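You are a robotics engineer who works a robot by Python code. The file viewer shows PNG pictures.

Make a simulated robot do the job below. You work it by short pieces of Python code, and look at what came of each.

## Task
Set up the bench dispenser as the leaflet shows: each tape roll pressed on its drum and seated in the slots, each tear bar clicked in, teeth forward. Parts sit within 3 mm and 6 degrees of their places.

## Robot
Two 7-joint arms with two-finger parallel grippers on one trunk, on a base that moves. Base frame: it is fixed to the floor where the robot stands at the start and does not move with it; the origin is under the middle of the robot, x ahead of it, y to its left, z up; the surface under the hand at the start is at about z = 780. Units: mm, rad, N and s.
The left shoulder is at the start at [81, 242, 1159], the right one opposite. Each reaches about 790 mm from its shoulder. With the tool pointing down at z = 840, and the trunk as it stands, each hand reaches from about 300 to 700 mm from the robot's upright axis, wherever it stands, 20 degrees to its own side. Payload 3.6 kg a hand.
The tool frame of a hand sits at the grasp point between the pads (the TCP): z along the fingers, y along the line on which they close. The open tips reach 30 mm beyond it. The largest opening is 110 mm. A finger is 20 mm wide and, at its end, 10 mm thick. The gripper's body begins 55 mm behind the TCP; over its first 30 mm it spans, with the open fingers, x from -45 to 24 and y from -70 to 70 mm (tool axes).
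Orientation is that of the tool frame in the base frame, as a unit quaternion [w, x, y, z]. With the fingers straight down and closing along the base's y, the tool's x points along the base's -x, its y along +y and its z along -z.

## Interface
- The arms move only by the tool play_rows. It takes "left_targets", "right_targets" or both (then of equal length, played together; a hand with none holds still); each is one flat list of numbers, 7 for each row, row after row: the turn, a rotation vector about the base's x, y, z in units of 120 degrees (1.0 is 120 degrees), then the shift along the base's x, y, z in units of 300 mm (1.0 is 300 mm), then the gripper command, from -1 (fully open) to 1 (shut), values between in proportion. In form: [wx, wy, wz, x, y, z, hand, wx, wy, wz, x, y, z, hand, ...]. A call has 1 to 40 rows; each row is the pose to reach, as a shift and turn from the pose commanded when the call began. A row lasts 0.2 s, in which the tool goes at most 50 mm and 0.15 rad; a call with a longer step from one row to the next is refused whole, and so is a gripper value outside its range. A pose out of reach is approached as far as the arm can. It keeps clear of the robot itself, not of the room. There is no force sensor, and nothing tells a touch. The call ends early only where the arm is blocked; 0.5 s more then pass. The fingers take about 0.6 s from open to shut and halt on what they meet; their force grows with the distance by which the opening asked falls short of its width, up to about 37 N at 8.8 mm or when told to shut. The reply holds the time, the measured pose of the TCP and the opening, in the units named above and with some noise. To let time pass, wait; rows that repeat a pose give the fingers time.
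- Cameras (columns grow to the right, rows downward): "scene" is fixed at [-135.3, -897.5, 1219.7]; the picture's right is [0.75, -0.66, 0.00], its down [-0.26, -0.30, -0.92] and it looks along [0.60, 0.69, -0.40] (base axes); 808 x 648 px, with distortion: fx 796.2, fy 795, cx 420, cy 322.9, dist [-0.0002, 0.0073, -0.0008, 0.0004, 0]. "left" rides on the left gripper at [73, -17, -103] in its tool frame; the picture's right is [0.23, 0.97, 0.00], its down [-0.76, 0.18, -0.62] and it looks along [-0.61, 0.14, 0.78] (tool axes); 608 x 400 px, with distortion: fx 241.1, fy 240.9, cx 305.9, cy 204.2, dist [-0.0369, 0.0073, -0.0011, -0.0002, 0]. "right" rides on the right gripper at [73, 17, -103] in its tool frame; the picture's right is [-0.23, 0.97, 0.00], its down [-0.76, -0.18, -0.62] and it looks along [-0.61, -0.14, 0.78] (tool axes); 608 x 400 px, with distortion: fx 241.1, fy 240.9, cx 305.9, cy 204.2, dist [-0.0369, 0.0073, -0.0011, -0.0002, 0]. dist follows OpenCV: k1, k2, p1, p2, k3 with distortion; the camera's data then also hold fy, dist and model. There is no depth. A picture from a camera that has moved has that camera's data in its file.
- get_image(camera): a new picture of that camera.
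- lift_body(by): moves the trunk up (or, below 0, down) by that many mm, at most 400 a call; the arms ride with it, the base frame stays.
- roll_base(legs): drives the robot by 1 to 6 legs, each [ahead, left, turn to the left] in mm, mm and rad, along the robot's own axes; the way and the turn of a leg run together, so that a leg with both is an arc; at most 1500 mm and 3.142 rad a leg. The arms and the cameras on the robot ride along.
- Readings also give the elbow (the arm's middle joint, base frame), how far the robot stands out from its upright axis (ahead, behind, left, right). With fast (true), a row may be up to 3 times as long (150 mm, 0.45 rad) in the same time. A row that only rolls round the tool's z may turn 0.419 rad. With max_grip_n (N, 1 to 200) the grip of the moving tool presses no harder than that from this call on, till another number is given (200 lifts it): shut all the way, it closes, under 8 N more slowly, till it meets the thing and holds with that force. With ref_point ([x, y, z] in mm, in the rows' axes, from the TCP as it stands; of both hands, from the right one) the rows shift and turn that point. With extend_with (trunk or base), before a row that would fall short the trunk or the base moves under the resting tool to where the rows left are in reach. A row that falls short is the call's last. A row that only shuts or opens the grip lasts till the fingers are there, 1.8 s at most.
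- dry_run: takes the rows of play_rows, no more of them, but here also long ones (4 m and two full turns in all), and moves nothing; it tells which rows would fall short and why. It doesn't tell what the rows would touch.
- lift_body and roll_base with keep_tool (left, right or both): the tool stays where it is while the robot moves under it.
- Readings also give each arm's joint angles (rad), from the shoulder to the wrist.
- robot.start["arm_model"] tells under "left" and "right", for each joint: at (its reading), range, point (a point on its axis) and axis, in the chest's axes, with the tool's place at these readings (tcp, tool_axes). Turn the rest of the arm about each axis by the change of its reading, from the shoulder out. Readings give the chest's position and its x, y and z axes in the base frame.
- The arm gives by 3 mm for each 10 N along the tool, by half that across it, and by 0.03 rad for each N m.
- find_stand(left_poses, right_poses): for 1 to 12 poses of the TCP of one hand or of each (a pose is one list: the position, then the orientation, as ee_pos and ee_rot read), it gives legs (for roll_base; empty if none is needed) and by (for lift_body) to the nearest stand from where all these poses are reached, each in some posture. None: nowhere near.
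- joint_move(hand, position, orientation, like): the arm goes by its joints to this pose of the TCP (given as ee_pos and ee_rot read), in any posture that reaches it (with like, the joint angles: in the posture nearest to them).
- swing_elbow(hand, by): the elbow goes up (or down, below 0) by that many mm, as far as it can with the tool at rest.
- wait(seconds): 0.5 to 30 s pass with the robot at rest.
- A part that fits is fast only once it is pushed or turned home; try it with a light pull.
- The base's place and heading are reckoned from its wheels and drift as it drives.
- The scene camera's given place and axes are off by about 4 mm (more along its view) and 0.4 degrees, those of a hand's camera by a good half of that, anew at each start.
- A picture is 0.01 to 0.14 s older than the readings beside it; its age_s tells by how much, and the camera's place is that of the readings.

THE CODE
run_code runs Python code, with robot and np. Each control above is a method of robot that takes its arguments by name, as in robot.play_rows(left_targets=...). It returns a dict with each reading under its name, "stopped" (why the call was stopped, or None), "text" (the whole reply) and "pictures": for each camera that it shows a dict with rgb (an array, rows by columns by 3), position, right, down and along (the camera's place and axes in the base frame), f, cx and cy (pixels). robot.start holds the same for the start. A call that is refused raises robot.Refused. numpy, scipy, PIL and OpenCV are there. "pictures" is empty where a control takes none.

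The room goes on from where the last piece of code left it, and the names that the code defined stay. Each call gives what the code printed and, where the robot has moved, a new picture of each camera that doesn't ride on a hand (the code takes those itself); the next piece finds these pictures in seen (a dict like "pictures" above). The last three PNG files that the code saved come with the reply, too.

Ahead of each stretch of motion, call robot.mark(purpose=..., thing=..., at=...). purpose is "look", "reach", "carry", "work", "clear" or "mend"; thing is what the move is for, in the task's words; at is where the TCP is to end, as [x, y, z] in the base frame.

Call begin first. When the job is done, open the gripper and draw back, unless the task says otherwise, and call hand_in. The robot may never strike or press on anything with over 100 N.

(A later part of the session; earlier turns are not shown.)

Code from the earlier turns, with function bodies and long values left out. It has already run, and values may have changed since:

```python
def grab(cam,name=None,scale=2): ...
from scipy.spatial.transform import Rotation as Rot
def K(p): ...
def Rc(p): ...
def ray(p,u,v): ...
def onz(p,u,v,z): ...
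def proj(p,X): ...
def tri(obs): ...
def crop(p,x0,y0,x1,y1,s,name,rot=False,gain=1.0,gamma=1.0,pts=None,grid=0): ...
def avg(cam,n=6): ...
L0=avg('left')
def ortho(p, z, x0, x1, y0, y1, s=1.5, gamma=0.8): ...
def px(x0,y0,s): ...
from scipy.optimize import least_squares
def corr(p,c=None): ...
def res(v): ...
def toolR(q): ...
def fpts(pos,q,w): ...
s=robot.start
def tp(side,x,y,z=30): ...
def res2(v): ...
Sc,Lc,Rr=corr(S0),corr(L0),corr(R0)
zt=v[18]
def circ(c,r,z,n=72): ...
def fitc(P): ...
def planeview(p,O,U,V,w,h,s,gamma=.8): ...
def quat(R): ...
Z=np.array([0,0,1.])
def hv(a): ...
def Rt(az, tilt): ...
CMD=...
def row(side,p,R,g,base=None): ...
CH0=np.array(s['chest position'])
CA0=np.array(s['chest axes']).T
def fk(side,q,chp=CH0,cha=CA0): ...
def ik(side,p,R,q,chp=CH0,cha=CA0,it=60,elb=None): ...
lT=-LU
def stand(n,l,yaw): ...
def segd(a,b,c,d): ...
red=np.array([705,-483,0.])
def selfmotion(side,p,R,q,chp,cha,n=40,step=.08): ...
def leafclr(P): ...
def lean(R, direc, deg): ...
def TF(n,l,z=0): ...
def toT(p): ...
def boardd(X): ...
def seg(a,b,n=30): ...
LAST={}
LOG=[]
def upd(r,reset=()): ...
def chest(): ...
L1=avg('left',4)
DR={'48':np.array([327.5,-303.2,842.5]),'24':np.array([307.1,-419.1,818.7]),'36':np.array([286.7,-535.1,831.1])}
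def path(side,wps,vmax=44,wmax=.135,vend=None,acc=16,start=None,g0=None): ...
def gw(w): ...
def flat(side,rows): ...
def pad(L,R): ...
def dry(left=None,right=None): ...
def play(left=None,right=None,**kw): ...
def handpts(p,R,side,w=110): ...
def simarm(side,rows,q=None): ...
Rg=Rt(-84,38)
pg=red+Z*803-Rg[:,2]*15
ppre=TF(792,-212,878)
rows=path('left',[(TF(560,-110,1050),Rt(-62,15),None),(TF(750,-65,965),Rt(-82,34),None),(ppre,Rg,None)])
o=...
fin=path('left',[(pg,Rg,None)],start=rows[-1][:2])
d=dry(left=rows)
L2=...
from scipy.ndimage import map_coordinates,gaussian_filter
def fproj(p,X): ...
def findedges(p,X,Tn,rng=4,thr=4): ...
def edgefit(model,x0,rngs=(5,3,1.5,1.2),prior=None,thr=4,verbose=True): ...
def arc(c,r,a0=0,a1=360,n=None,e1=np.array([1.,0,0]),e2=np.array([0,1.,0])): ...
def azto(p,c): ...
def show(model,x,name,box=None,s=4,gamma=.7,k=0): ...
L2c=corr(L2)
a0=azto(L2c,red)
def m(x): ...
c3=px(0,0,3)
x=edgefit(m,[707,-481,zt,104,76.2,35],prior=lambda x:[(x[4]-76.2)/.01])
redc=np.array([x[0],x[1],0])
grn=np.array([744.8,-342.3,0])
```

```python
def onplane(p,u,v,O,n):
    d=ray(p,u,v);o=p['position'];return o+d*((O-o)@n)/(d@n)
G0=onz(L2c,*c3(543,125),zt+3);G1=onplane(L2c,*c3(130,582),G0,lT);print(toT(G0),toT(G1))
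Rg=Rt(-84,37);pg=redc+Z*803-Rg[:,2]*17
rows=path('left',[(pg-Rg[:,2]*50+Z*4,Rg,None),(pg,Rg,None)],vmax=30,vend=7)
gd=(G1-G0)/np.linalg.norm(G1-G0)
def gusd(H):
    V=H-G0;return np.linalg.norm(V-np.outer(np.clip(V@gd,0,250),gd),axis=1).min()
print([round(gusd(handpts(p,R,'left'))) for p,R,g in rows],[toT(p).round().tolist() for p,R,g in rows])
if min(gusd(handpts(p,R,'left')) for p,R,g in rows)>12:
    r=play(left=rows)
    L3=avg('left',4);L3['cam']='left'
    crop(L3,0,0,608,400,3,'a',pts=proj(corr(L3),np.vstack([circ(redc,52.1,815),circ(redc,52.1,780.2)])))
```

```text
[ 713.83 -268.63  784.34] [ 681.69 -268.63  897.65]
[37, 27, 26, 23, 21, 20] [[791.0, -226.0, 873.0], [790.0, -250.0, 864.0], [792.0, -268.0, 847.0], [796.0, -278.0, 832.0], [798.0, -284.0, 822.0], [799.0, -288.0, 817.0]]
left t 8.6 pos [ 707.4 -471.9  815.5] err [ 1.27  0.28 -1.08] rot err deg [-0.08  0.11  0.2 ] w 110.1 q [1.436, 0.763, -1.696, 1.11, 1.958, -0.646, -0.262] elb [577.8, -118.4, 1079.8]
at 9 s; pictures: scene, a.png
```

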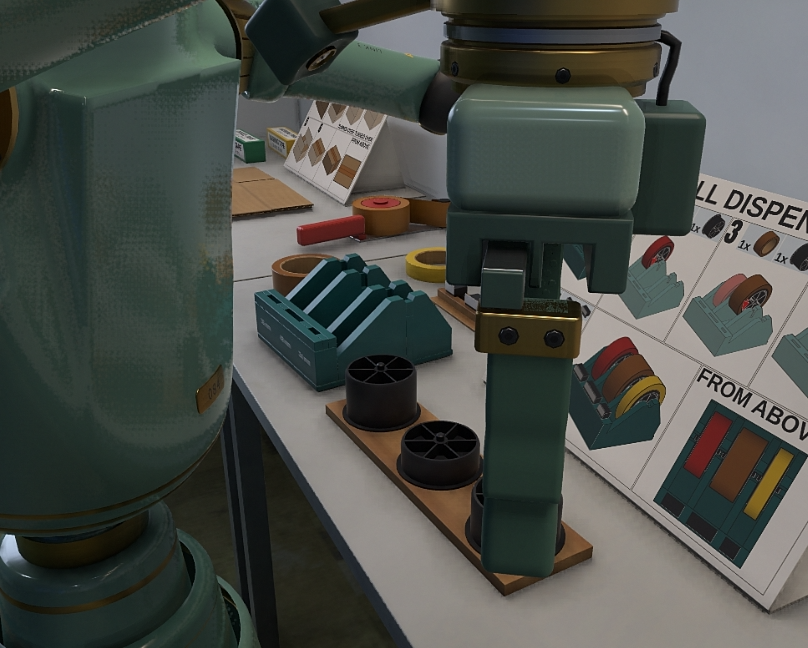

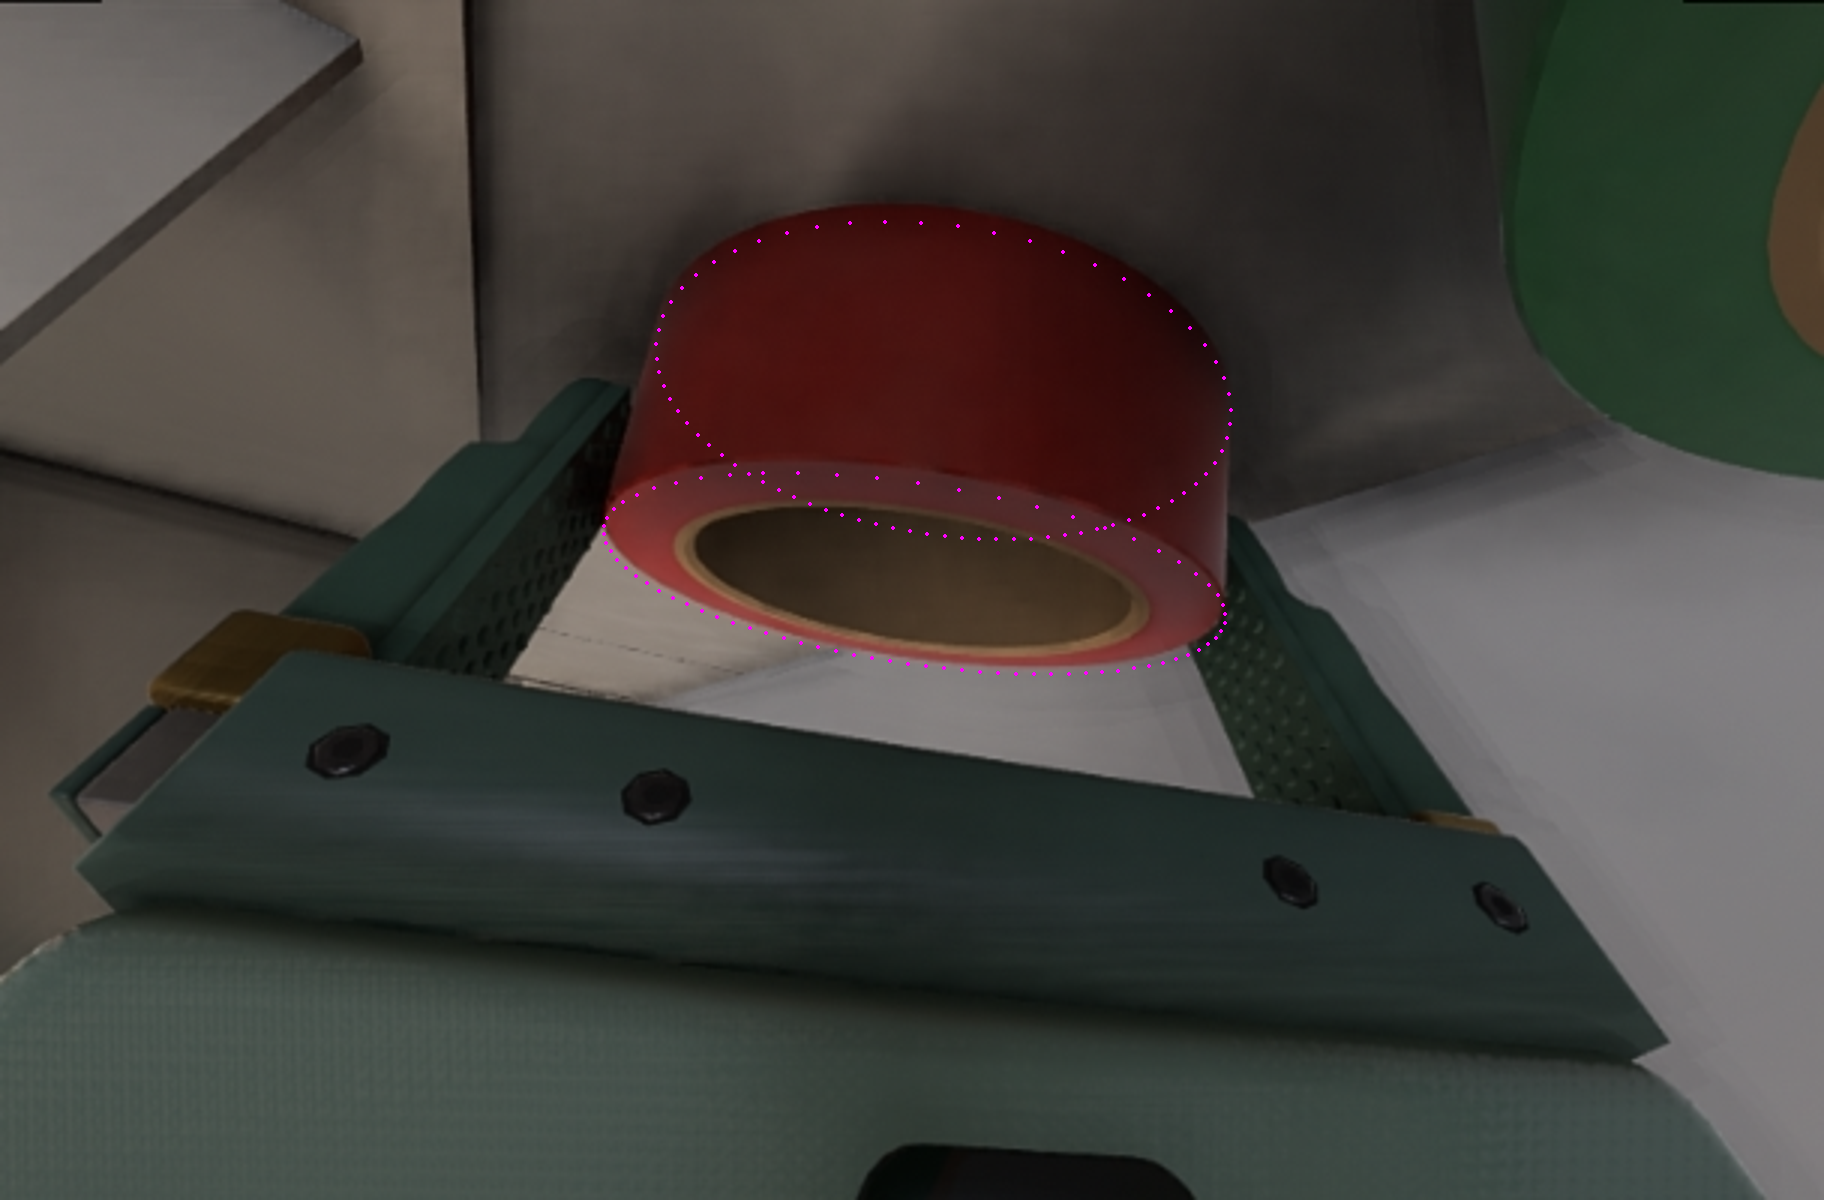

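```python
def mount(p,rd,side):
    Rw=toolR(rd[side+'_ee_rot']);return Rw.T@(p['position']-rd[side+'_ee_pos']),np.degrees(Rot.from_matrix(Rc(p)@Rw).as_rotvec())
print(mount(L0,s,'left'));print(mount(L1,LOG[0],'left'));print(mount(L2,LOG[1],'left'));print(mount(L3,LOG[2],'left'))
r=play(left=[(CMD['left'][0],CMD['left'][1],1.)])
print(list(r['pictures']))
L4=avg('left',4);L4['cam']='left';print(mount(L4,LAST,'left'),L4['position'],L3['position'])
for k,p in r['pictures'].items():
    if k=='left':print(mount(p,LAST,'left'))
crop(L4,0,0,608,400,3,'a')
```

```text
(array([  72.43,  -15.25, -102.43]), array([ 32.42,  25.84, -73.8 ]))
(array([  71.74,  -16.11, -100.6 ]), array([ 32.56,  25.75, -73.72]))
(array([  73.24,  -15.76, -104.67]), array([ 32.48,  25.93, -73.78]))
(array([  74.48,  -16.85, -102.85]), array([ 32.35,  25.86, -73.86]))
left t 9.6 pos [ 706.2 -473.1  815.5] err [ 0.07 -0.92 -1.08] rot err deg [0.07 0.22 0.  ] w 103.0 q [1.438, 0.759, -1.696, 1.105, 1.96, -0.651, -0.26] elb [579.9, -121.4, 1081.2]
[]
(array([  74.83,  -14.5 , -102.79]), array([ 32.53,  25.75, -73.75])) [ 679.2 -353.7  852.8] [ 677.6 -353.   852.7]
at 10 s; pictures: scene, a.png
```

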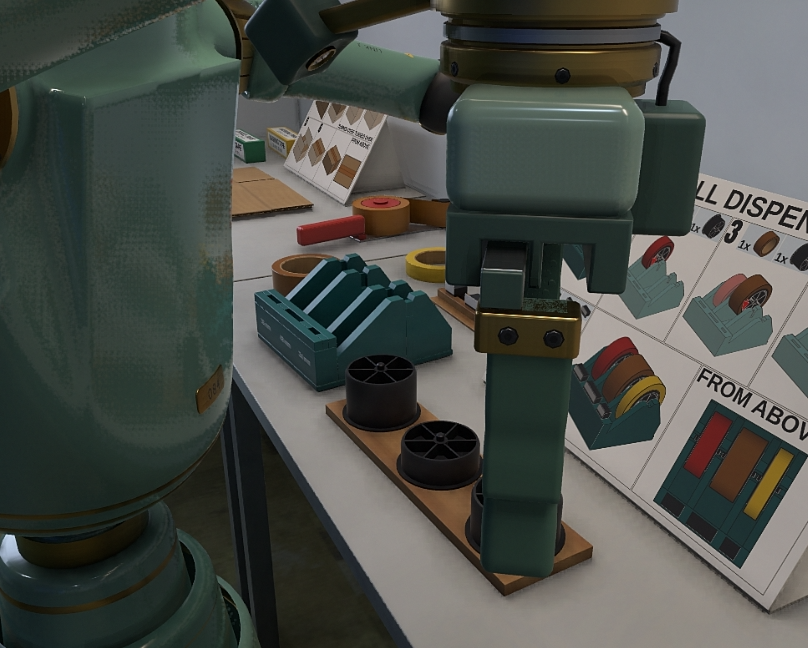

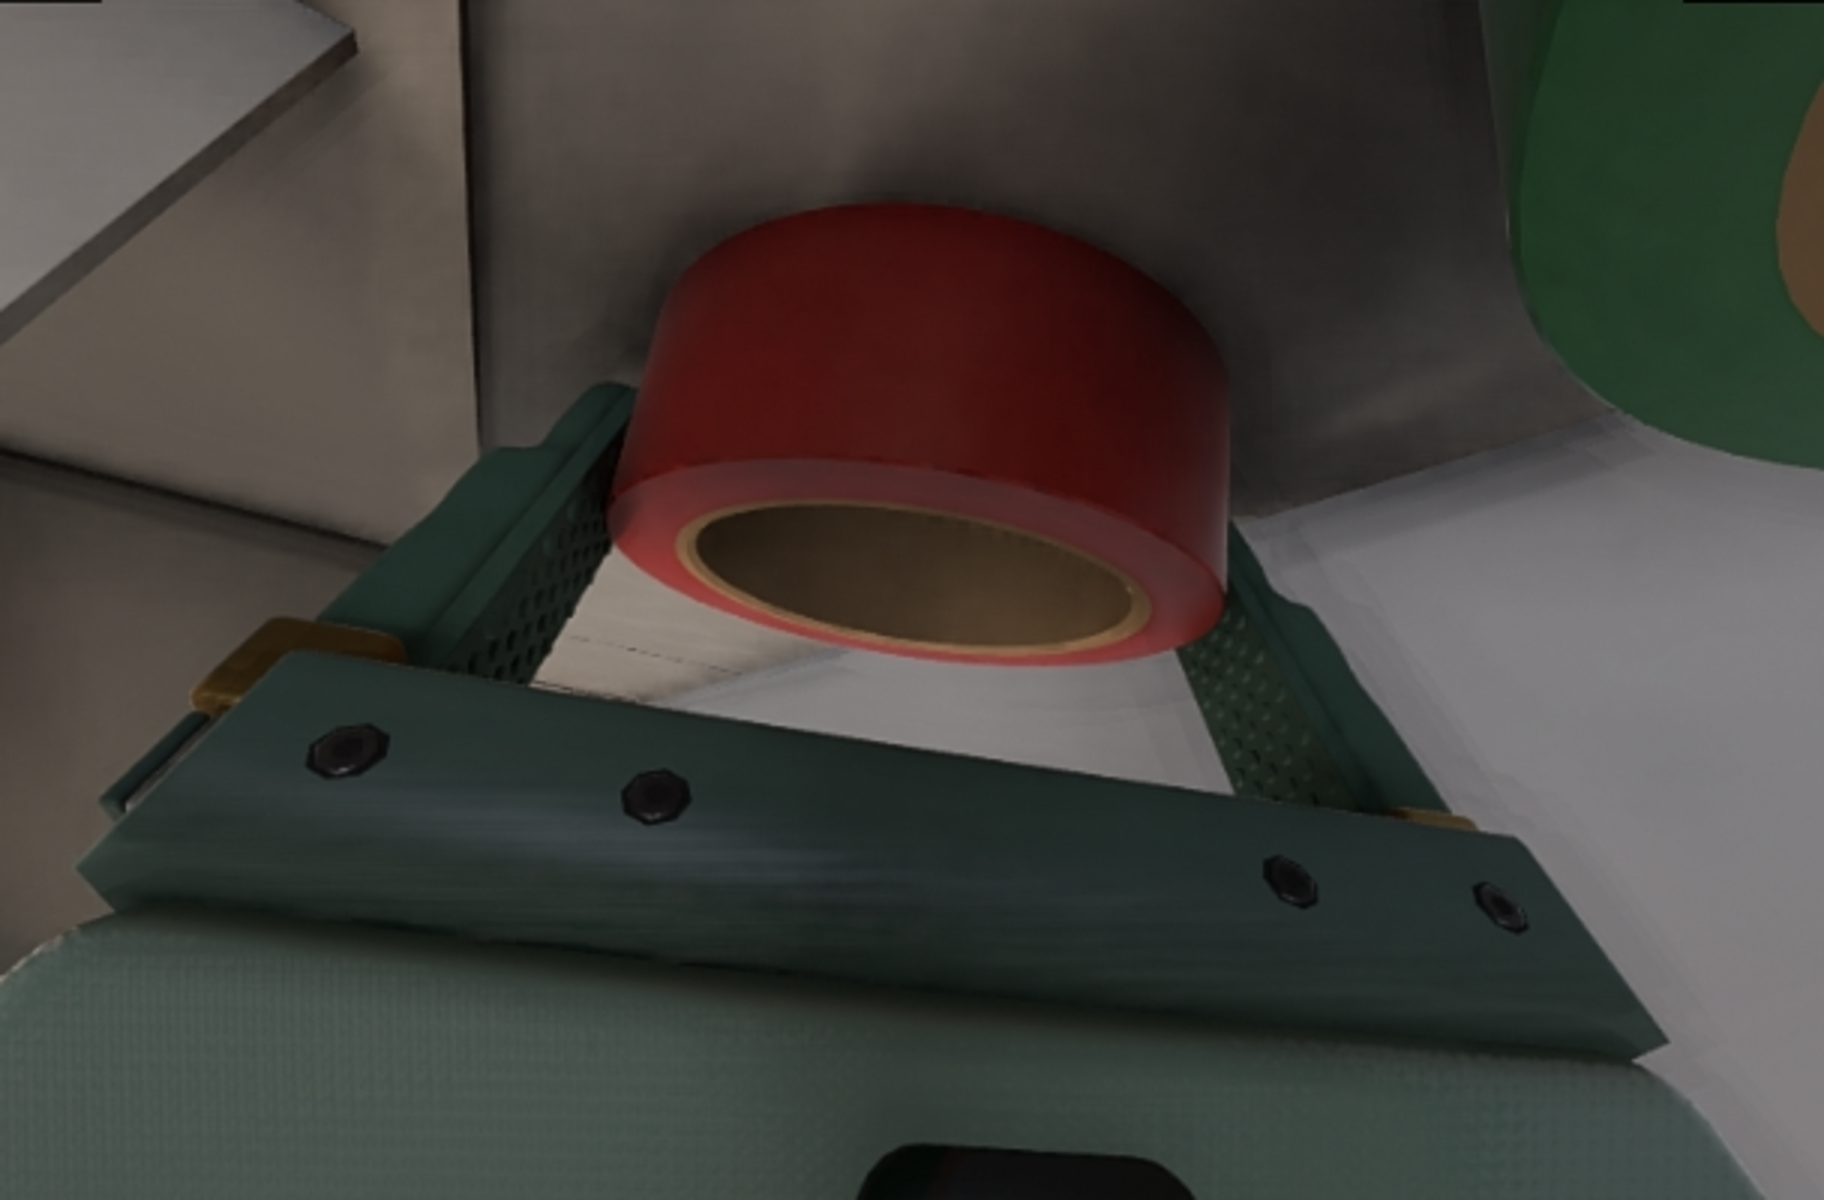

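```python
phi=-8.4;ED=hv(phi);EL=hv(phi+90)
def basepose():
    chp,cha=chest();yaw=np.degrees(np.arctan2(-cha[0,1],cha[1,1]));Rz=Rot.from_euler('z',yaw,degrees=True).as_matrix()
    b=chp-Rz@CH0;b[2]=0;return b,yaw,Rz
bL,yawL,RzL=basepose();print(bL,toT(bL),yawL)
bC=TF(30,-150);yawC=-16;RzC=Rot.from_euler('z',yawC,degrees=True).as_matrix()
def C2L(p,R): return bL+RzL@RzC.T@(p-bC),RzL@RzC.T@R
AX={'36':np.array([452,-82.5,857.]),'48':np.array([443,-143.5,857.]),'24':np.array([434.5,-198.5,857.])}
th=58
for azh in(30,45,60):
  for k in('36','48','24'):
    w=int(k);Rp=Rt(azh+180,-th);c=np.r_[DR[k][:2],793+w/2];pp=c-Rp[:,2]*15
    Ri=Rt(phi+90,90-th);pi_=AX[k]-Ri[:,2]*15
    seq=[(TF(400,-560,1000),Rt(70,0)),(TF(400,-560,950),Rt(150,-25)),(pp-Rp[:,2]*80+Z*30,Rp),(pp,Rp),(pp+Z*100,Rp),((pp+pi_)/2+Z*150,Rt(150,-10)),(pi_+Z*100,Ri),(pi_,Ri)]
    rows=[(*C2L(p,R),-1) for p,R in seq]
    q=np.array(LAST['right_joint angles']);qs=[]
    cur=CMD['right']
    for p,R,g in rows:
        o=simarm('right',path('right',[(p,R,None)],start=cur),q);q=o[-1][0];qs.append(q.round(1).tolist());cur=(p,R)
    print(azh,k,dry(right=rows)[:250]);print('    ',qs[3],qs[-1])
```

```text
[  42.1  -168.61    0.  ] [  81.59 -153.44    0.  ] -48.965535116519554
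30 36 right hand would fall short: row 4 (row 4: joint 3, 5 at its end (1 is at the shoulder); short by 45.0 mm and 0.0 rad; another posture of the arm reaches the last pose; with extend_with the robot looks for a place from which the rows are in reach)
     [0.6, 1.5, -1.3, 2.1, 1.0, 0.2, -3.0] [1.3, -0.1, -1.5, 1.4, 1.6, -1.3, 0.0]
30 48 right hand would fall short: row 3, 4, 5, 6 (row 3: joint 4 at its end (1 is at the shoulder); short by 42.0 mm and 0.716 rad; another posture of the arm reaches the last pose; with extend_with the robot looks for a place from which the rows are in r
     [0.8, 0.9, -1.6, 2.3, -0.0, -0.9, -1.8] [1.0, 0.1, -1.1, 1.6, 1.6, -1.6, 0.0]
30 24 right hand would fall short: row 5, 6 (row 5: joint 4, 5 at its end (1 is at the shoulder); short by 14.0 mm and 0.0 rad; another posture of the arm reaches the last pose; with extend_with the robot looks for a place from which the rows are in reach)
     [1.0, 1.2, -1.9, 2.3, -0.5, -0.5, -1.5] [1.5, 0.3, -1.7, 1.7, 1.8, -1.0, -0.1]
45 36 right hand would fall short: row 4 (row 4: joint 3, 5 at its end (1 is at the shoulder); short by 47.0 mm and 0.0 rad; another posture of the arm reaches the last pose; with extend_with the robot looks for a place from which the rows are in reach)
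     [2.9, 2.5, -2.5, 2.1, 1.9, -1.8, -3.0] [1.9, -0.2, -2.2, 1.4, 2.3, -0.5, -0.4]
45 48 right hand would fall short: row 3, 5, 6 (row 3: joint 4, 7 at its end (1 is at the shoulder); short by 8.0 mm and 0.122 rad; another posture of the arm reaches the last pose; with extend_with the robot looks for a place from which the rows are in re
     [0.8, 0.9, -1.5, 2.3, 0.2, -0.6, -2.3] [1.2, 0.1, -1.4, 1.6, 1.6, -1.4, 0.0]
45 24 every row is in reach
     [-1.1, 2.4, 0.2, 2.2, -1.1, -0.8, -0.4] [-1.1, 2.5, 1.0, 1.8, 1.9, -0.6, -0.2]
60 36 every row is in reach
     [2.9, 2.5, -2.5, 1.9, 2.6, -2.8, -3.0] [1.9, -0.2, -2.2, 1.4, 2.3, -0.5, -0.4]
60 48 every row is in reach
     [1.2, 0.9, -1.8, 2.2, 0.7, -0.2, -2.8] [1.4, 0.1, -1.6, 1.6, 1.7, -1.1, -0.0]
60 24 every row is in reach
     [-0.0, 0.4, 0.1, 2.0, 1.8, -1.7, -3.0] [0.9, 0.1, -0.9, 1.7, 1.6, -1.8, -0.0]
at 10 s; pictures: scene
```

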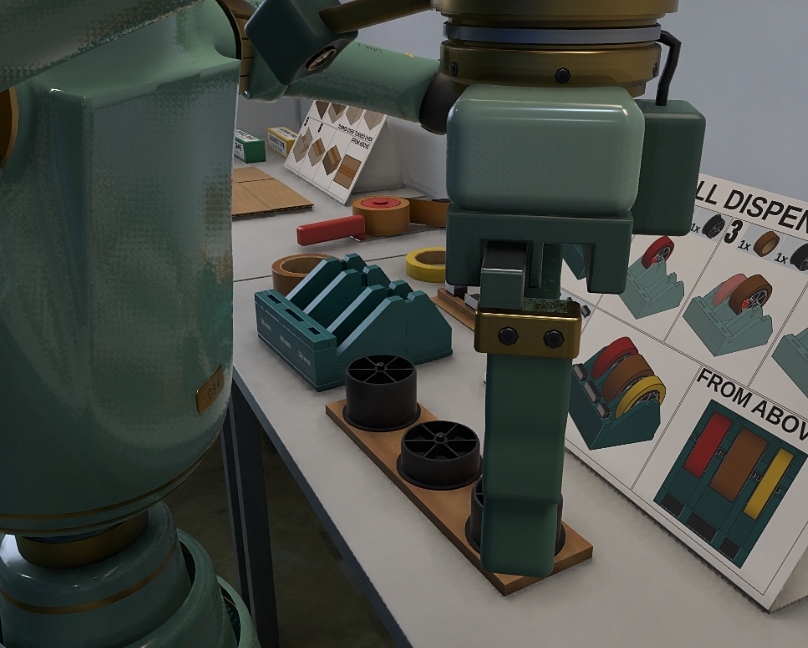

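```python
chC,caC=bC+RzC@CH0,RzC@CA0
def ik_free(side,p,R,q,chp,cha,it=40):
    q=np.array(q,float)
    for k in range(it):
        tp_,TR,P,Ax=fk(side,q,chp,cha)
        e=np.r_[(p-tp_)/200,Rot.from_matrix(R@TR.T).as_rotvec()]
        if np.abs(e).max()<1e-4:break
        J=np.vstack([np.cross(Ax,tp_-P).T/200,Ax.T]);J[:,2]=0
        dq=J.T@np.linalg.solve(J@J.T+1e-4*np.eye(6),e);n=np.abs(dq).max()
        q=q+dq*min(1,.3/n)
    q=(q+np.pi)%(2*np.pi)-np.pi
    if q[5]>0: q[4]+=np.pi;q[5]*=-1;q[6]+=np.pi;q=(q+np.pi)%(2*np.pi)-np.pi
    tp_,TR,P,Ax=fk(side,q,chp,cha)
    return q,np.linalg.norm(tp_-p),P
th=58
for var in'UD':
    for k in('36','24'):
        Ri=Rt(phi+90,90-th) if var=='U' else Rt(phi-90,th-90);pi_=AX[k]-Ri[:,2]*15
        print(var,'insert',k,[(ik_free('right',pi_,Ri,[1.5,.4,q3,1.6,1.8,-1.2,0],chC,caC)[0].round(1).tolist()) for q3 in(-1.2,-1.6,-2.)])
    for k in('36','48','24'):
        for azh in(20,45,76,100):
            Rp=Rt(azh+180,-th) if var=='U' else Rt(azh,th);c=np.r_[DR[k][:2],793+int(k)/2];pp=c-Rp[:,2]*15
            print(var,k,azh,[(ik_free('right',pp,Rp,[1.,.8,q3,1.9,1.8,-1.2,0],chC,caC)[0].round(1).tolist()) for q3 in(-.8,-1.3,-1.8)])
```

```text
U insert 36 [[1.1, -0.1, -1.2, 1.4, 1.5, -1.5, 0.0], [1.4, -0.1, -1.6, 1.4, 1.7, -1.1, -0.0], [1.7, -0.1, -2.0, 1.4, 2.0, -0.7, -0.2]]
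U insert 24 [[1.1, 0.2, -1.2, 1.7, 1.7, -1.5, -0.0], [1.4, 0.3, -1.6, 1.7, 1.8, -1.1, -0.1], [1.8, 0.2, -2.0, 1.7, 2.0, -0.7, -0.2]]
U 36 20 [[0.0, 1.5, -0.8, 2.2, -0.9, -0.3, -1.1], [0.5, 1.5, -1.3, 2.2, -0.9, -0.3, -1.0], [1.0, 1.5, -1.8, 2.2, -1.0, -0.4, -0.9]]
U 36 45 [[0.2, 1.4, -0.8, 2.0, 2.8, -0.4, 1.4], [0.7, 1.5, -1.3, 2.0, 3.0, -0.4, 1.2], [1.1, 1.5, -1.8, 2.0, 3.1, -0.4, 1.1]]
U 36 76 [[0.5, 1.2, -0.8, 1.6, 2.7, -1.3, 1.7], [0.9, 1.3, -1.3, 1.6, 2.8, -1.2, 1.6], [1.3, 1.3, -1.8, 1.6, 3.0, -1.1, 1.4]]
U 36 100 [[0.7, 1.0, -0.8, 1.4, 2.7, -1.9, 1.9], [1.0, 1.1, -1.3, 1.4, 2.8, -1.7, 1.7], [1.3, 1.1, -1.8, 1.4, 3.0, -1.6, 1.5]]
U 48 20 [[0.0, 0.6, -0.8, 2.4, 0.1, -1.0, -2.4], [0.5, 0.8, -1.3, 2.4, -0.0, -1.1, -1.8], [0.9, 0.8, -1.8, 2.4, -0.0, -1.3, -1.4]]
U 48 45 [[0.2, 0.8, -0.8, 2.3, 0.8, -0.8, -3.0], [0.6, 0.9, -1.3, 2.3, 0.4, -0.6, -2.5], [1.1, 0.9, -1.8, 2.3, -0.3, -0.6, -2.2]]
U 48 76 [[0.5, 0.7, -0.8, 2.0, 1.8, -1.1, 2.5], [0.8, 0.9, -1.3, 2.0, 1.9, -0.7, 2.3], [1.3, 0.9, -1.8, 2.0, 2.1, -0.4, 2.1]]
U 48 100 [[0.6, 0.6, -0.8, 1.8, 2.2, -1.6, 2.3], [1.0, 0.7, -1.3, 1.8, 2.3, -1.2, 2.1], [1.3, 0.7, -1.8, 1.8, 2.6, -0.9, 1.8]]
U 24 20 [[0.1, 1.1, -0.8, 2.3, -0.0, -0.6, -2.1], [0.5, 1.2, -1.3, 2.3, -0.2, -0.7, -1.7], [0.9, 1.2, -1.8, 2.3, -0.4, -0.8, -1.4]]
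U 24 45 [[0.2, 1.2, -0.8, 2.2, 1.4, -0.3, 2.7], [0.6, 1.3, -1.3, 2.2, 1.0, -0.2, 3.0], [1.1, 1.3, -1.8, 2.2, -0.4, -0.1, -1.9]]
U 24 76 [[0.5, 1.0, -0.8, 1.9, 2.2, -1.1, 2.0], [0.8, 1.1, -1.3, 1.9, 2.4, -0.8, 1.8], [1.2, 1.1, -1.8, 1.9, 2.7, -0.7, 1.6]]
U 24 100 [[0.6, 0.8, -0.8, 1.6, 2.4, -1.7, 2.0], [1.0, 1.0, -1.3, 1.6, 2.6, -1.4, 1.8], [1.3, 1.0, -1.8, 1.6, 2.8, -1.2, 1.6]]
D insert 36 [[1.1, -0.1, -1.2, 1.4, 1.5, -1.5, -3.1], [1.4, -0.1, -1.6, 1.4, 1.7, -1.1, 3.1], [1.7, -0.1, -2.0, 1.4, 2.0, -0.7, 3.0]]
D insert 24 [[1.1, 0.2, -1.2, 1.7, 1.7, -1.5, 3.1], [1.4, 0.3, -1.6, 1.7, 1.8, -1.1, 3.1], [1.8, 0.2, -2.0, 1.7, 2.0, -0.7, 2.9]]
D 36 20 [[0.0, 1.5, -0.8, 2.2, -0.9, -0.3, 2.0], [0.5, 1.5, -1.3, 2.2, -0.9, -0.3, 2.1], [1.0, 1.5, -1.8, 2.2, -1.0, -0.4, 2.2]]
D 36 45 [[0.2, 1.4, -0.8, 2.0, 2.8, -0.4, -1.7], [0.7, 1.5, -1.3, 2.0, 3.0, -0.4, -1.9], [1.1, 1.5, -1.8, 2.0, 3.1, -0.4, -2.1]]
D 36 76 [[0.5, 1.2, -0.8, 1.6, 2.7, -1.3, -1.4], [0.9, 1.3, -1.3, 1.6, 2.8, -1.2, -1.6], [1.3, 1.3, -1.8, 1.6, 3.0, -1.1, -1.7]]
D 36 100 [[0.7, 1.0, -0.8, 1.4, 2.7, -1.9, -1.3], [1.0, 1.1, -1.3, 1.4, 2.8, -1.7, -1.5], [1.3, 1.1, -1.8, 1.4, 3.0, -1.6, -1.7]]
D 48 20 [[0.0, 0.6, -0.8, 2.4, 0.1, -1.0, 0.7], [0.5, 0.8, -1.3, 2.4, -0.0, -1.1, 1.3], [0.9, 0.8, -1.8, 2.4, -0.0, -1.3, 1.7]]
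D 48 45 [[0.2, 0.8, -0.8, 2.3, 0.8, -0.8, 0.1], [0.6, 0.9, -1.3, 2.3, 0.4, -0.6, 0.6], [1.1, 0.9, -1.8, 2.3, 0.0, -0.6, 1.2]]
D 48 76 [[0.5, 0.7, -0.8, 2.0, 1.8, -1.1, -0.7], [0.8, 0.9, -1.3, 2.0, 1.9, -0.7, -0.8], [1.3, 0.9, -1.8, 2.0, 2.1, -0.4, -1.0]]
D 48 100 [[0.6, 0.6, -0.8, 1.8, 2.2, -1.6, -0.8], [1.0, 0.7, -1.3, 1.8, 2.3, -1.2, -1.1], [1.3, 0.7, -1.8, 1.8, 2.6, -0.9, -1.4]]
D 24 20 [[0.1, 1.1, -0.8, 2.3, -0.0, -0.6, 1.1], [0.5, 1.2, -1.3, 2.3, -0.2, -0.7, 1.5], [0.9, 1.2, -1.8, 2.3, -0.4, -0.8, 1.8]]
D 24 45 [[0.2, 1.2, -0.8, 2.2, 1.4, -0.3, -0.5], [0.6, 1.3, -1.3, 2.2, 1.0, -0.2, -0.2], [1.1, 1.3, -1.8, 2.2, -0.4, -0.1, 1.3]]
D 24 76 [[0.5, 1.0, -0.8, 1.9, 2.2, -1.1, -1.1], [0.8, 1.1, -1.3, 1.9, 2.4, -0.8, -1.3], [1.2, 1.1, -1.8, 1.9, 2.7, -0.7, -1.6]]
D 24 100 [[0.6, 0.8, -0.8, 1.6, 2.4, -1.7, -1.1], [1.0, 1.0, -1.3, 1.6, 2.6, -1.4, -1.3], [1.3, 1.0, -1.8, 1.6, 2.8, -1.2, -1.6]]
at 10 s; pictures: none, as the robot has not moved
```

```python
R1=avg('right',3);R1['cam']='right'
crop(R1,0,0,608,400,2,'a',pts=proj(corr(R1),[[-135,-897,z] for z in range(0,1000,50)]))
# red roll in the left hand
def toolpose(side): return np.array(LAST[side+'_ee_pos']),toolR(LAST[side+'_ee_rot'])
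L4c=corr(L4);a0=azto(L4c,redc)
def rollm(p,c,ax,OD,w,a0,inner=True,lo=60):
    e1=np.cross([0,1.,0],ax);e1/=np.linalg.norm(e1);e2=np.cross(ax,e1)
    M=[(p,*arc(c+ax*w,OD/2,e1=e1,e2=e2)),(p,*arc(c,OD/2,a0-lo,a0+lo,e1=e1,e2=e2))]
    if inner:M.append((p,*arc(c+ax*w,38.1,e1=e1,e2=e2)))
    return M
def axv(a,b): v=np.array([a,b,1.]);return v/np.linalg.norm(v)
m=lambda x:rollm(L4c,x[:3],axv(x[3],x[4]),104.3,x[5],a0)
x=edgefit(m,[*redc[:2],778.5,0,0,35]);print(x,np.degrees(x[3:5]));show(m,x,'b')
pL,RL=toolpose('left');print('in tool',RL.T@(x[:3]-pL),CMD['left'][1].T@(x[:3]-CMD['left'][0]))
```

```text
n 131 of 168 med 0.14 rms 0.46 sd [0.08 0.16 0.16 0.   0.   0.13]
[ 708.37 -483.03  776.93    0.01   -0.01   35.03] [ 0.41 -0.33]
in tool [15.08  1.26 36.91] [15.06  1.1  38.3 ]
at 10 s; pictures: a.png, b.png
```

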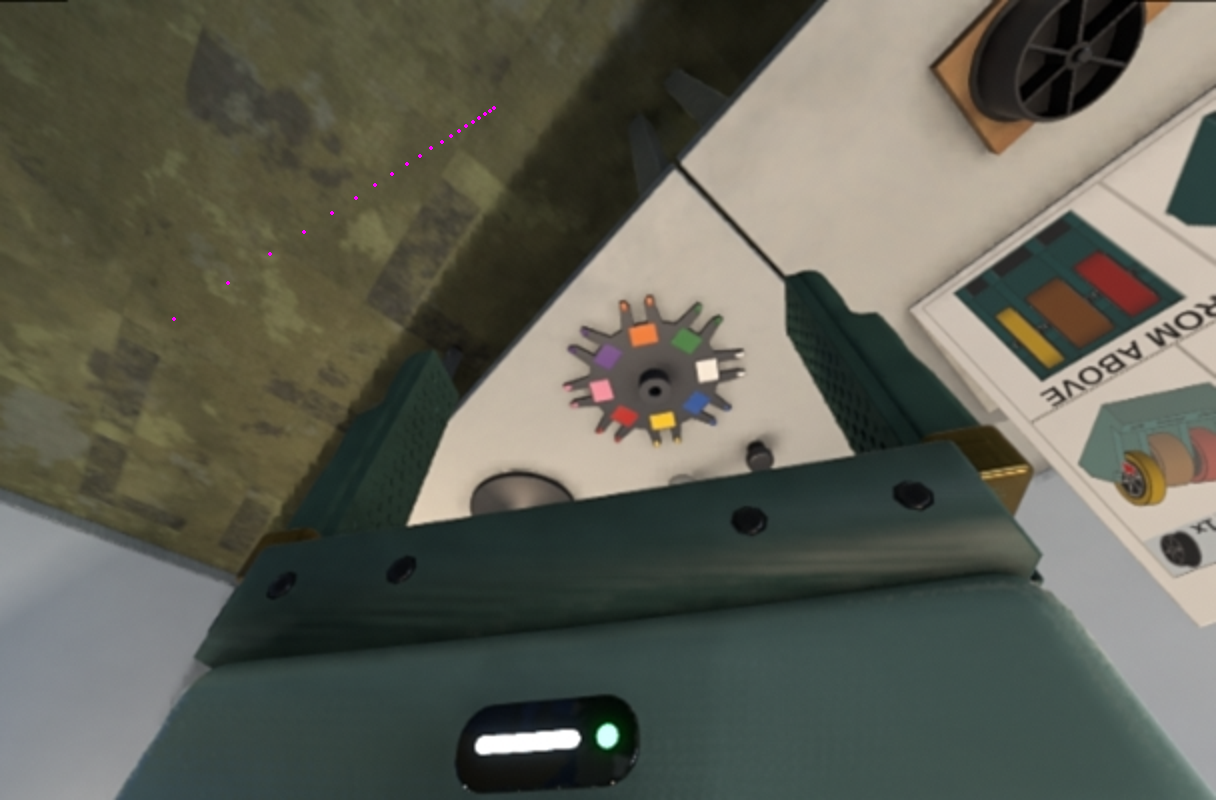

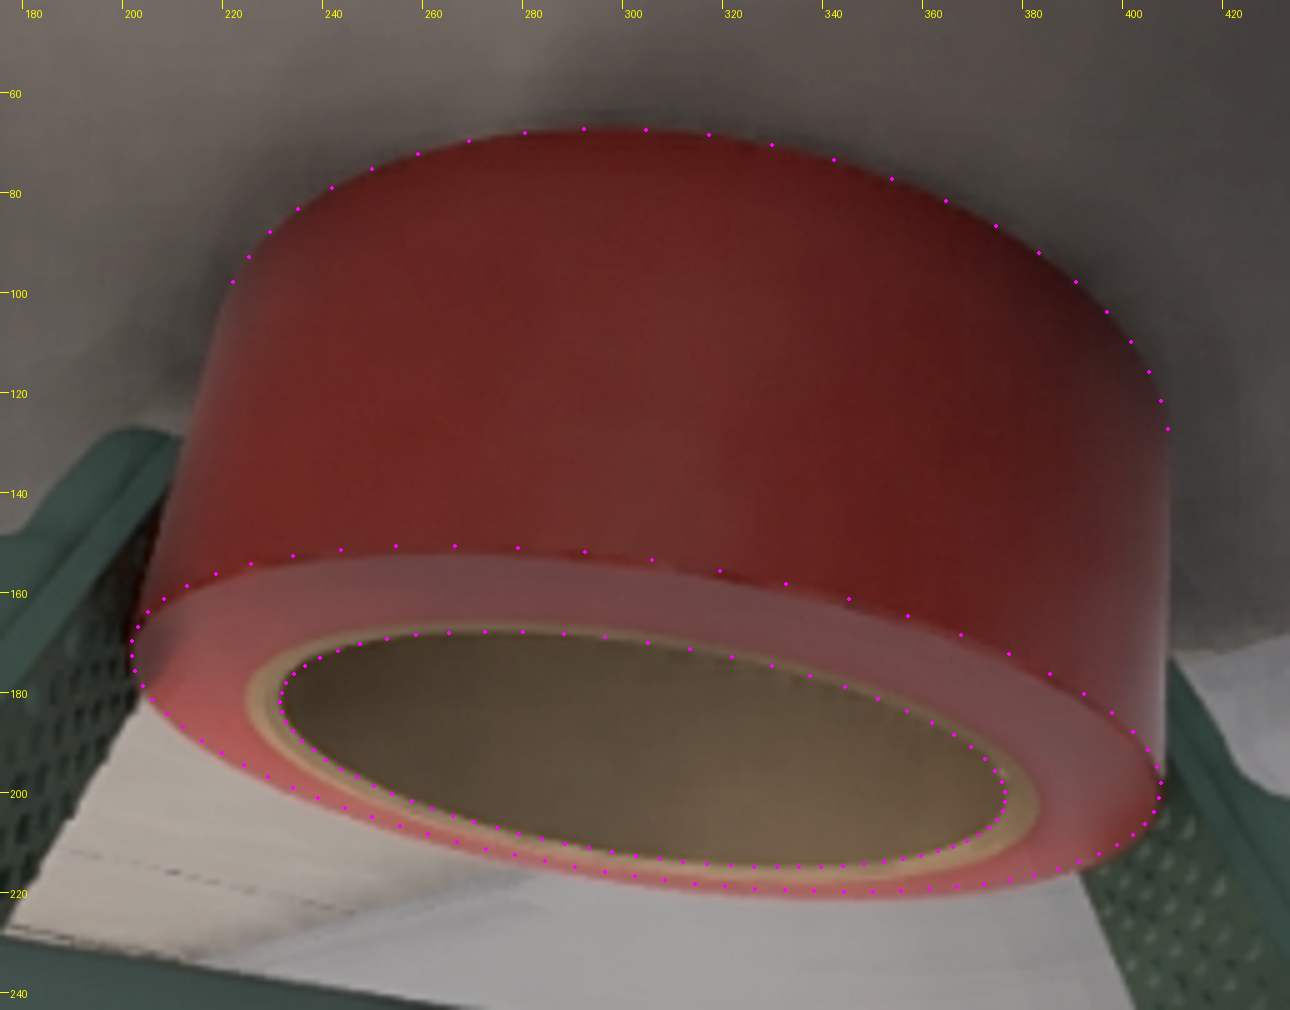

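```python
RH=CMD['left'][1].T@(np.array([708.4,-483.0,777.5])-CMD['left'][0]);RHax=CMD['left'][1].T@Z
def rollpts(p,R):
    c=p+R@RH;ax=R@RHax;e1=R[:,1];e2=np.cross(ax,e1)
    return np.vstack([arc(c+ax*h,52.2,n=24,e1=e1,e2=e2)[0] for h in(0,36)])
Rd=Rt(-92,37)
d36=np.array([286.7,-535.1,0])+np.array([-3.5,-2.,0])
pab=d36+Z*(831+50)-Rd@RH
rowsL=path('left',[(CMD['left'][0]+TF(-3,8,55),Rg,None),(TF(790,-190,905),Rg,None),(TF(750,-45,965),Rg,None),(TF(555,-70,995),Rg,None),(TF(440,-290,965),Rd,None),(pab,Rd,None)])
for (p,R,g),(q,e,P) in zip(rowsL,simarm('left',rowsL)):
    H_=np.vstack([handpts(p,R,'left',103),rollpts(p,R)]);rp=rollpts(p,R);dg=np.linalg.norm(rp[:,:2]-grn[:2],axis=1)
    print(toT(p).round(),'leaf',round(boardd(H_).min()),'gus',round(gusd(H_)),'fore',round(boardd(seg(P[4],P[5])).min()),'low',round(H_[:,2].min()),'green',round(dg.min()-52),q.round(1))
thR=55;RpR=Rt(80+180,-thR)
ppreC=np.r_[d36[:2],815]-RpR[:,2]*125+Z*25
rowsR=path('right',[(*C2L(ppreC,RpR),None)])
print(len(rowsL),len(rowsR),toT(ppreC),toT(rowsR[-1][0]))
print([(toT(P[3]).round().tolist(),round(np.linalg.norm(seg(P[3],P[5])-Sc['position'],axis=1).min())) for q,e,P in simarm('right',rowsR)])
print(dry(left=rowsL,right=rowsR))
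```

```text
[ 798. -285.  832.] leaf 84 gus 24 fore 83 low 793 green 39 [ 1.5  0.8 -1.7  1.2  1.9 -0.7 -0.2]
[ 797. -280.  863.] leaf 68 gus 32 fore 76 low 824 green 34 [ 1.5  0.8 -1.7  1.2  1.9 -0.7 -0.1]
[ 794. -245.  884.] leaf 54 gus 40 fore 90 low 845 green 0 [ 1.6  1.  -1.7  1.4  1.9 -0.7 -0.1]
[ 791. -205.  900.] leaf 45 gus 56 fore 116 low 860 green -41 [ 1.6  1.1 -1.7  1.5  2.  -0.8 -0.2]
[ 783. -165.  915.] leaf 54 gus 77 fore 148 low 876 green -29 [ 1.6  1.2 -1.7  1.5  2.  -0.8 -0.2]
[ 772. -126.  931.] leaf 69 gus 106 fore 183 low 892 green -32 [ 1.7  1.3 -1.7  1.6  2.  -0.9 -0.2]
[762. -88. 947.] leaf 95 gus 139 fore 221 low 908 green -37 [ 1.7  1.5 -1.7  1.7  2.1 -0.9 -0.3]
[749. -50. 963.] leaf 114 gus 170 fore 259 low 924 green 2 [ 1.7  1.6 -1.7  1.8  2.2 -1.  -0.3]
[707. -50. 972.] leaf 93 gus 160 fore 260 low 933 green 27 [ 1.7  1.7 -1.7  1.9  2.1 -1.  -0.2]
[665. -56. 978.] leaf 74 gus 151 fore 262 low 939 green 57 [ 1.7  1.8 -1.6  2.1  2.  -1.  -0.1]
[622. -61. 985.] leaf 67 gus 147 fore 272 low 946 green 92 [ 1.7  1.8 -1.6  2.3  1.9 -1.   0.1]
[580. -67. 991.] leaf 68 gus 152 fore 288 low 952 green 130 [ 1.7  1.9 -1.6  2.5  1.8 -1.   0.2]
[546. -88. 993.] leaf 66 gus 147 fore 286 low 953 green 157 [ 1.7  1.9 -1.6  2.5  1.7 -1.   0.4]
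[ 526. -126.  987.] leaf 53 gus 129 fore 258 low 948 green 172 [ 1.7  1.8 -1.6  2.5  1.6 -1.   0.6]
[ 506. -164.  982.] leaf 56 gus 121 fore 229 low 943 green 192 [ 1.7  1.6 -1.6  2.5  1.4 -1.1  0.8]
[ 486. -202.  977.] leaf 69 gus 122 fore 209 low 938 green 217 [ 1.6  1.4 -1.6  2.5  1.3 -1.2  1.1]
[ 466. -241.  972.] leaf 84 gus 127 fore 211 low 933 green 246 [ 1.6  1.2 -1.6  2.5  1.3 -1.3  1.3]
[ 446. -279.  966.] leaf 98 gus 136 fore 209 low 927 green 278 [ 1.6  0.9 -1.7  2.5  1.2 -1.4  1.5]
[ 433. -319.  957.] leaf 105 gus 149 fore 189 low 918 green 305 [ 1.6  0.7 -1.7  2.5  1.2 -1.5  1.5]
[ 422. -359.  945.] leaf 108 gus 167 fore 165 low 906 green 333 [ 1.6  0.6 -1.7  2.4  1.2 -1.5  1.6]
[ 412. -399.  933.] leaf 111 gus 186 fore 155 low 894 green 363 [ 1.6  0.5 -1.7  2.2  1.2 -1.5  1.6]
[ 405. -428.  924.] leaf 113 gus 201 fore 155 low 885 green 386 [ 1.5  0.4 -1.7  2.1  1.2 -1.5  1.6]
[ 401. -442.  920.] leaf 114 gus 210 fore 158 low 881 green 397 [ 1.5  0.3 -1.7  2.1  1.1 -1.4  1.6]
23 15 [ 411.69 -554.91  911.7 ] [ 181.5  -700.85  911.7 ]
[([-39.0, -706.0, 1185.0], 193), ([-42.0, -706.0, 1182.0], 188), ([-47.0, -705.0, 1177.0], 180), ([-52.0, -704.0, 1171.0], 172), ([-59.0, -703.0, 1166.0], 163), ([-65.0, -702.0, 1161.0], 155), ([-72.0, -700.0, 1156.0], 148), ([-78.0, -698.0, 1152.0], 144), ([-85.0, -696.0, 1148.0], 144), ([-92.0, -694.0, 1145.0], 148), ([-98.0, -691.0, 1141.0], 156), ([-104.0, -689.0, 1137.0], 168), ([-109.0, -686.0, 1132.0], 183), ([-113.0, -684.0, 1128.0], 196), ([-116.0, -682.0, 1124.0], 203)]
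left hand would fall short: row 13, 14, 15, 16, 17, 18, 19, 20, 21, 22, 23 (row 13: joint 4 at its end (1 is at the shoulder); short by 22.0 mm and 0.0 rad; another posture of the arm reaches the last pose; with extend_with the robot looks for a place from which the rows are in reach)
at 10 s; pictures: scene
```

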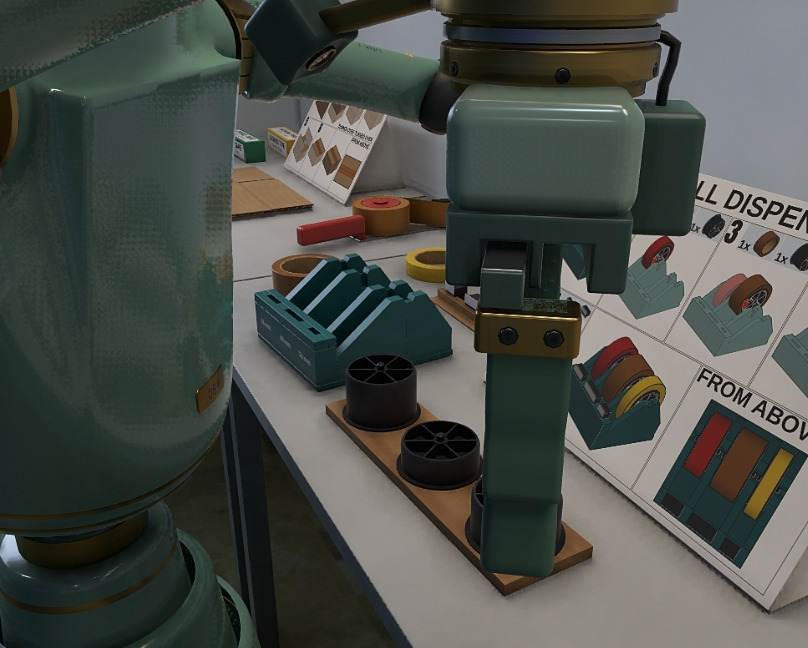

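```python
Rd=Rt(-98,37);pab=d36+Z*(831+50)-Rd@RH
rowsL=path('left',[(CMD['left'][0]+TF(-3,8,55),Rg,None),(TF(790,-190,905),Rg,None),(TF(750,-45,965),Rt(-95,37),None),(TF(570,-70,1000),Rt(-115,32),None),(TF(470,-290,975),Rt(-118,32),None),(pab,Rd,None)])
o=[]
for (p,R,g),(q,e,P) in zip(rowsL,simarm('left',rowsL)):
    H_=np.vstack([handpts(p,R,'left',103),rollpts(p,R)])
    o.append((round(boardd(H_).min()),round(boardd(seg(P[4],P[5])).min()),round(H_[:,2].min()),round(toT(H_)[:,0].max()),float(q[3].round(2))))
print(o)
d=dry(left=rowsL,right=rowsR);print(d)
if 'every row' in d and min(a[0] for a in o)>35:
    robot.mark(purpose='carry',thing='red tape roll',at=[float(a) for a in pab-Z*50])
    r=play(left=rowsL,right=rowsR)
    L5=avg('left',4);L5['cam']='left';R2=avg('right',4);R2['cam']='right';S2=avg('scene',4);S2['cam']='scene';RD5=dict(LAST);CMD5=dict(CMD)
    crop(L5,0,0,608,400,2,'a');crop(R2,0,0,608,400,2,'b')
```

```text
[(84, 83, 793, 865, 1.16), (68, 76, 823, 863, 1.24), (55, 89, 845, 861, 1.36), (45, 115, 860, 858, 1.45), (55, 149, 875, 850, 1.53), (72, 186, 891, 840, 1.58), (97, 225, 907, 830, 1.62), (115, 265, 923, 818, 1.64), (93, 265, 932, 780, 1.79), (73, 260, 939, 739, 1.95), (66, 259, 946, 704, 2.09), (69, 262, 953, 667, 2.23), (57, 246, 953, 642, 2.33), (44, 224, 948, 625, 2.38), (45, 207, 944, 608, 2.42), (58, 199, 939, 591, 2.42), (72, 199, 935, 573, 2.4), (84, 194, 930, 556, 2.36), (92, 182, 918, 534, 2.33), (98, 162, 906, 512, 2.27), (105, 149, 894, 490, 2.19), (110, 148, 885, 477, 2.12), (113, 151, 881, 470, 2.08)]
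every row is in reach
left t 15.4 pos [ 283.6 -525.4  919. ] err [-0.01  0.66 -1.08] rot err deg [-0.12  0.1  -0.16] w 103.0 q [1.543, 0.351, -1.665, 2.093, 1.162, -1.354, 1.414] elb [534.0, -243.4, 1092.3]
right t 15.4 pos [   8.  -723.   910.2] err [ 1.21  0.94 -1.5 ] rot err deg [0.04 0.1  0.02] w 109.9 q [0.473, 1.354, -0.511, 1.559, 2.871, -1.758, 1.941] elb [-282.3, -621.6, 1085.7]
at 15 s; pictures: scene, a.png, b.png
```

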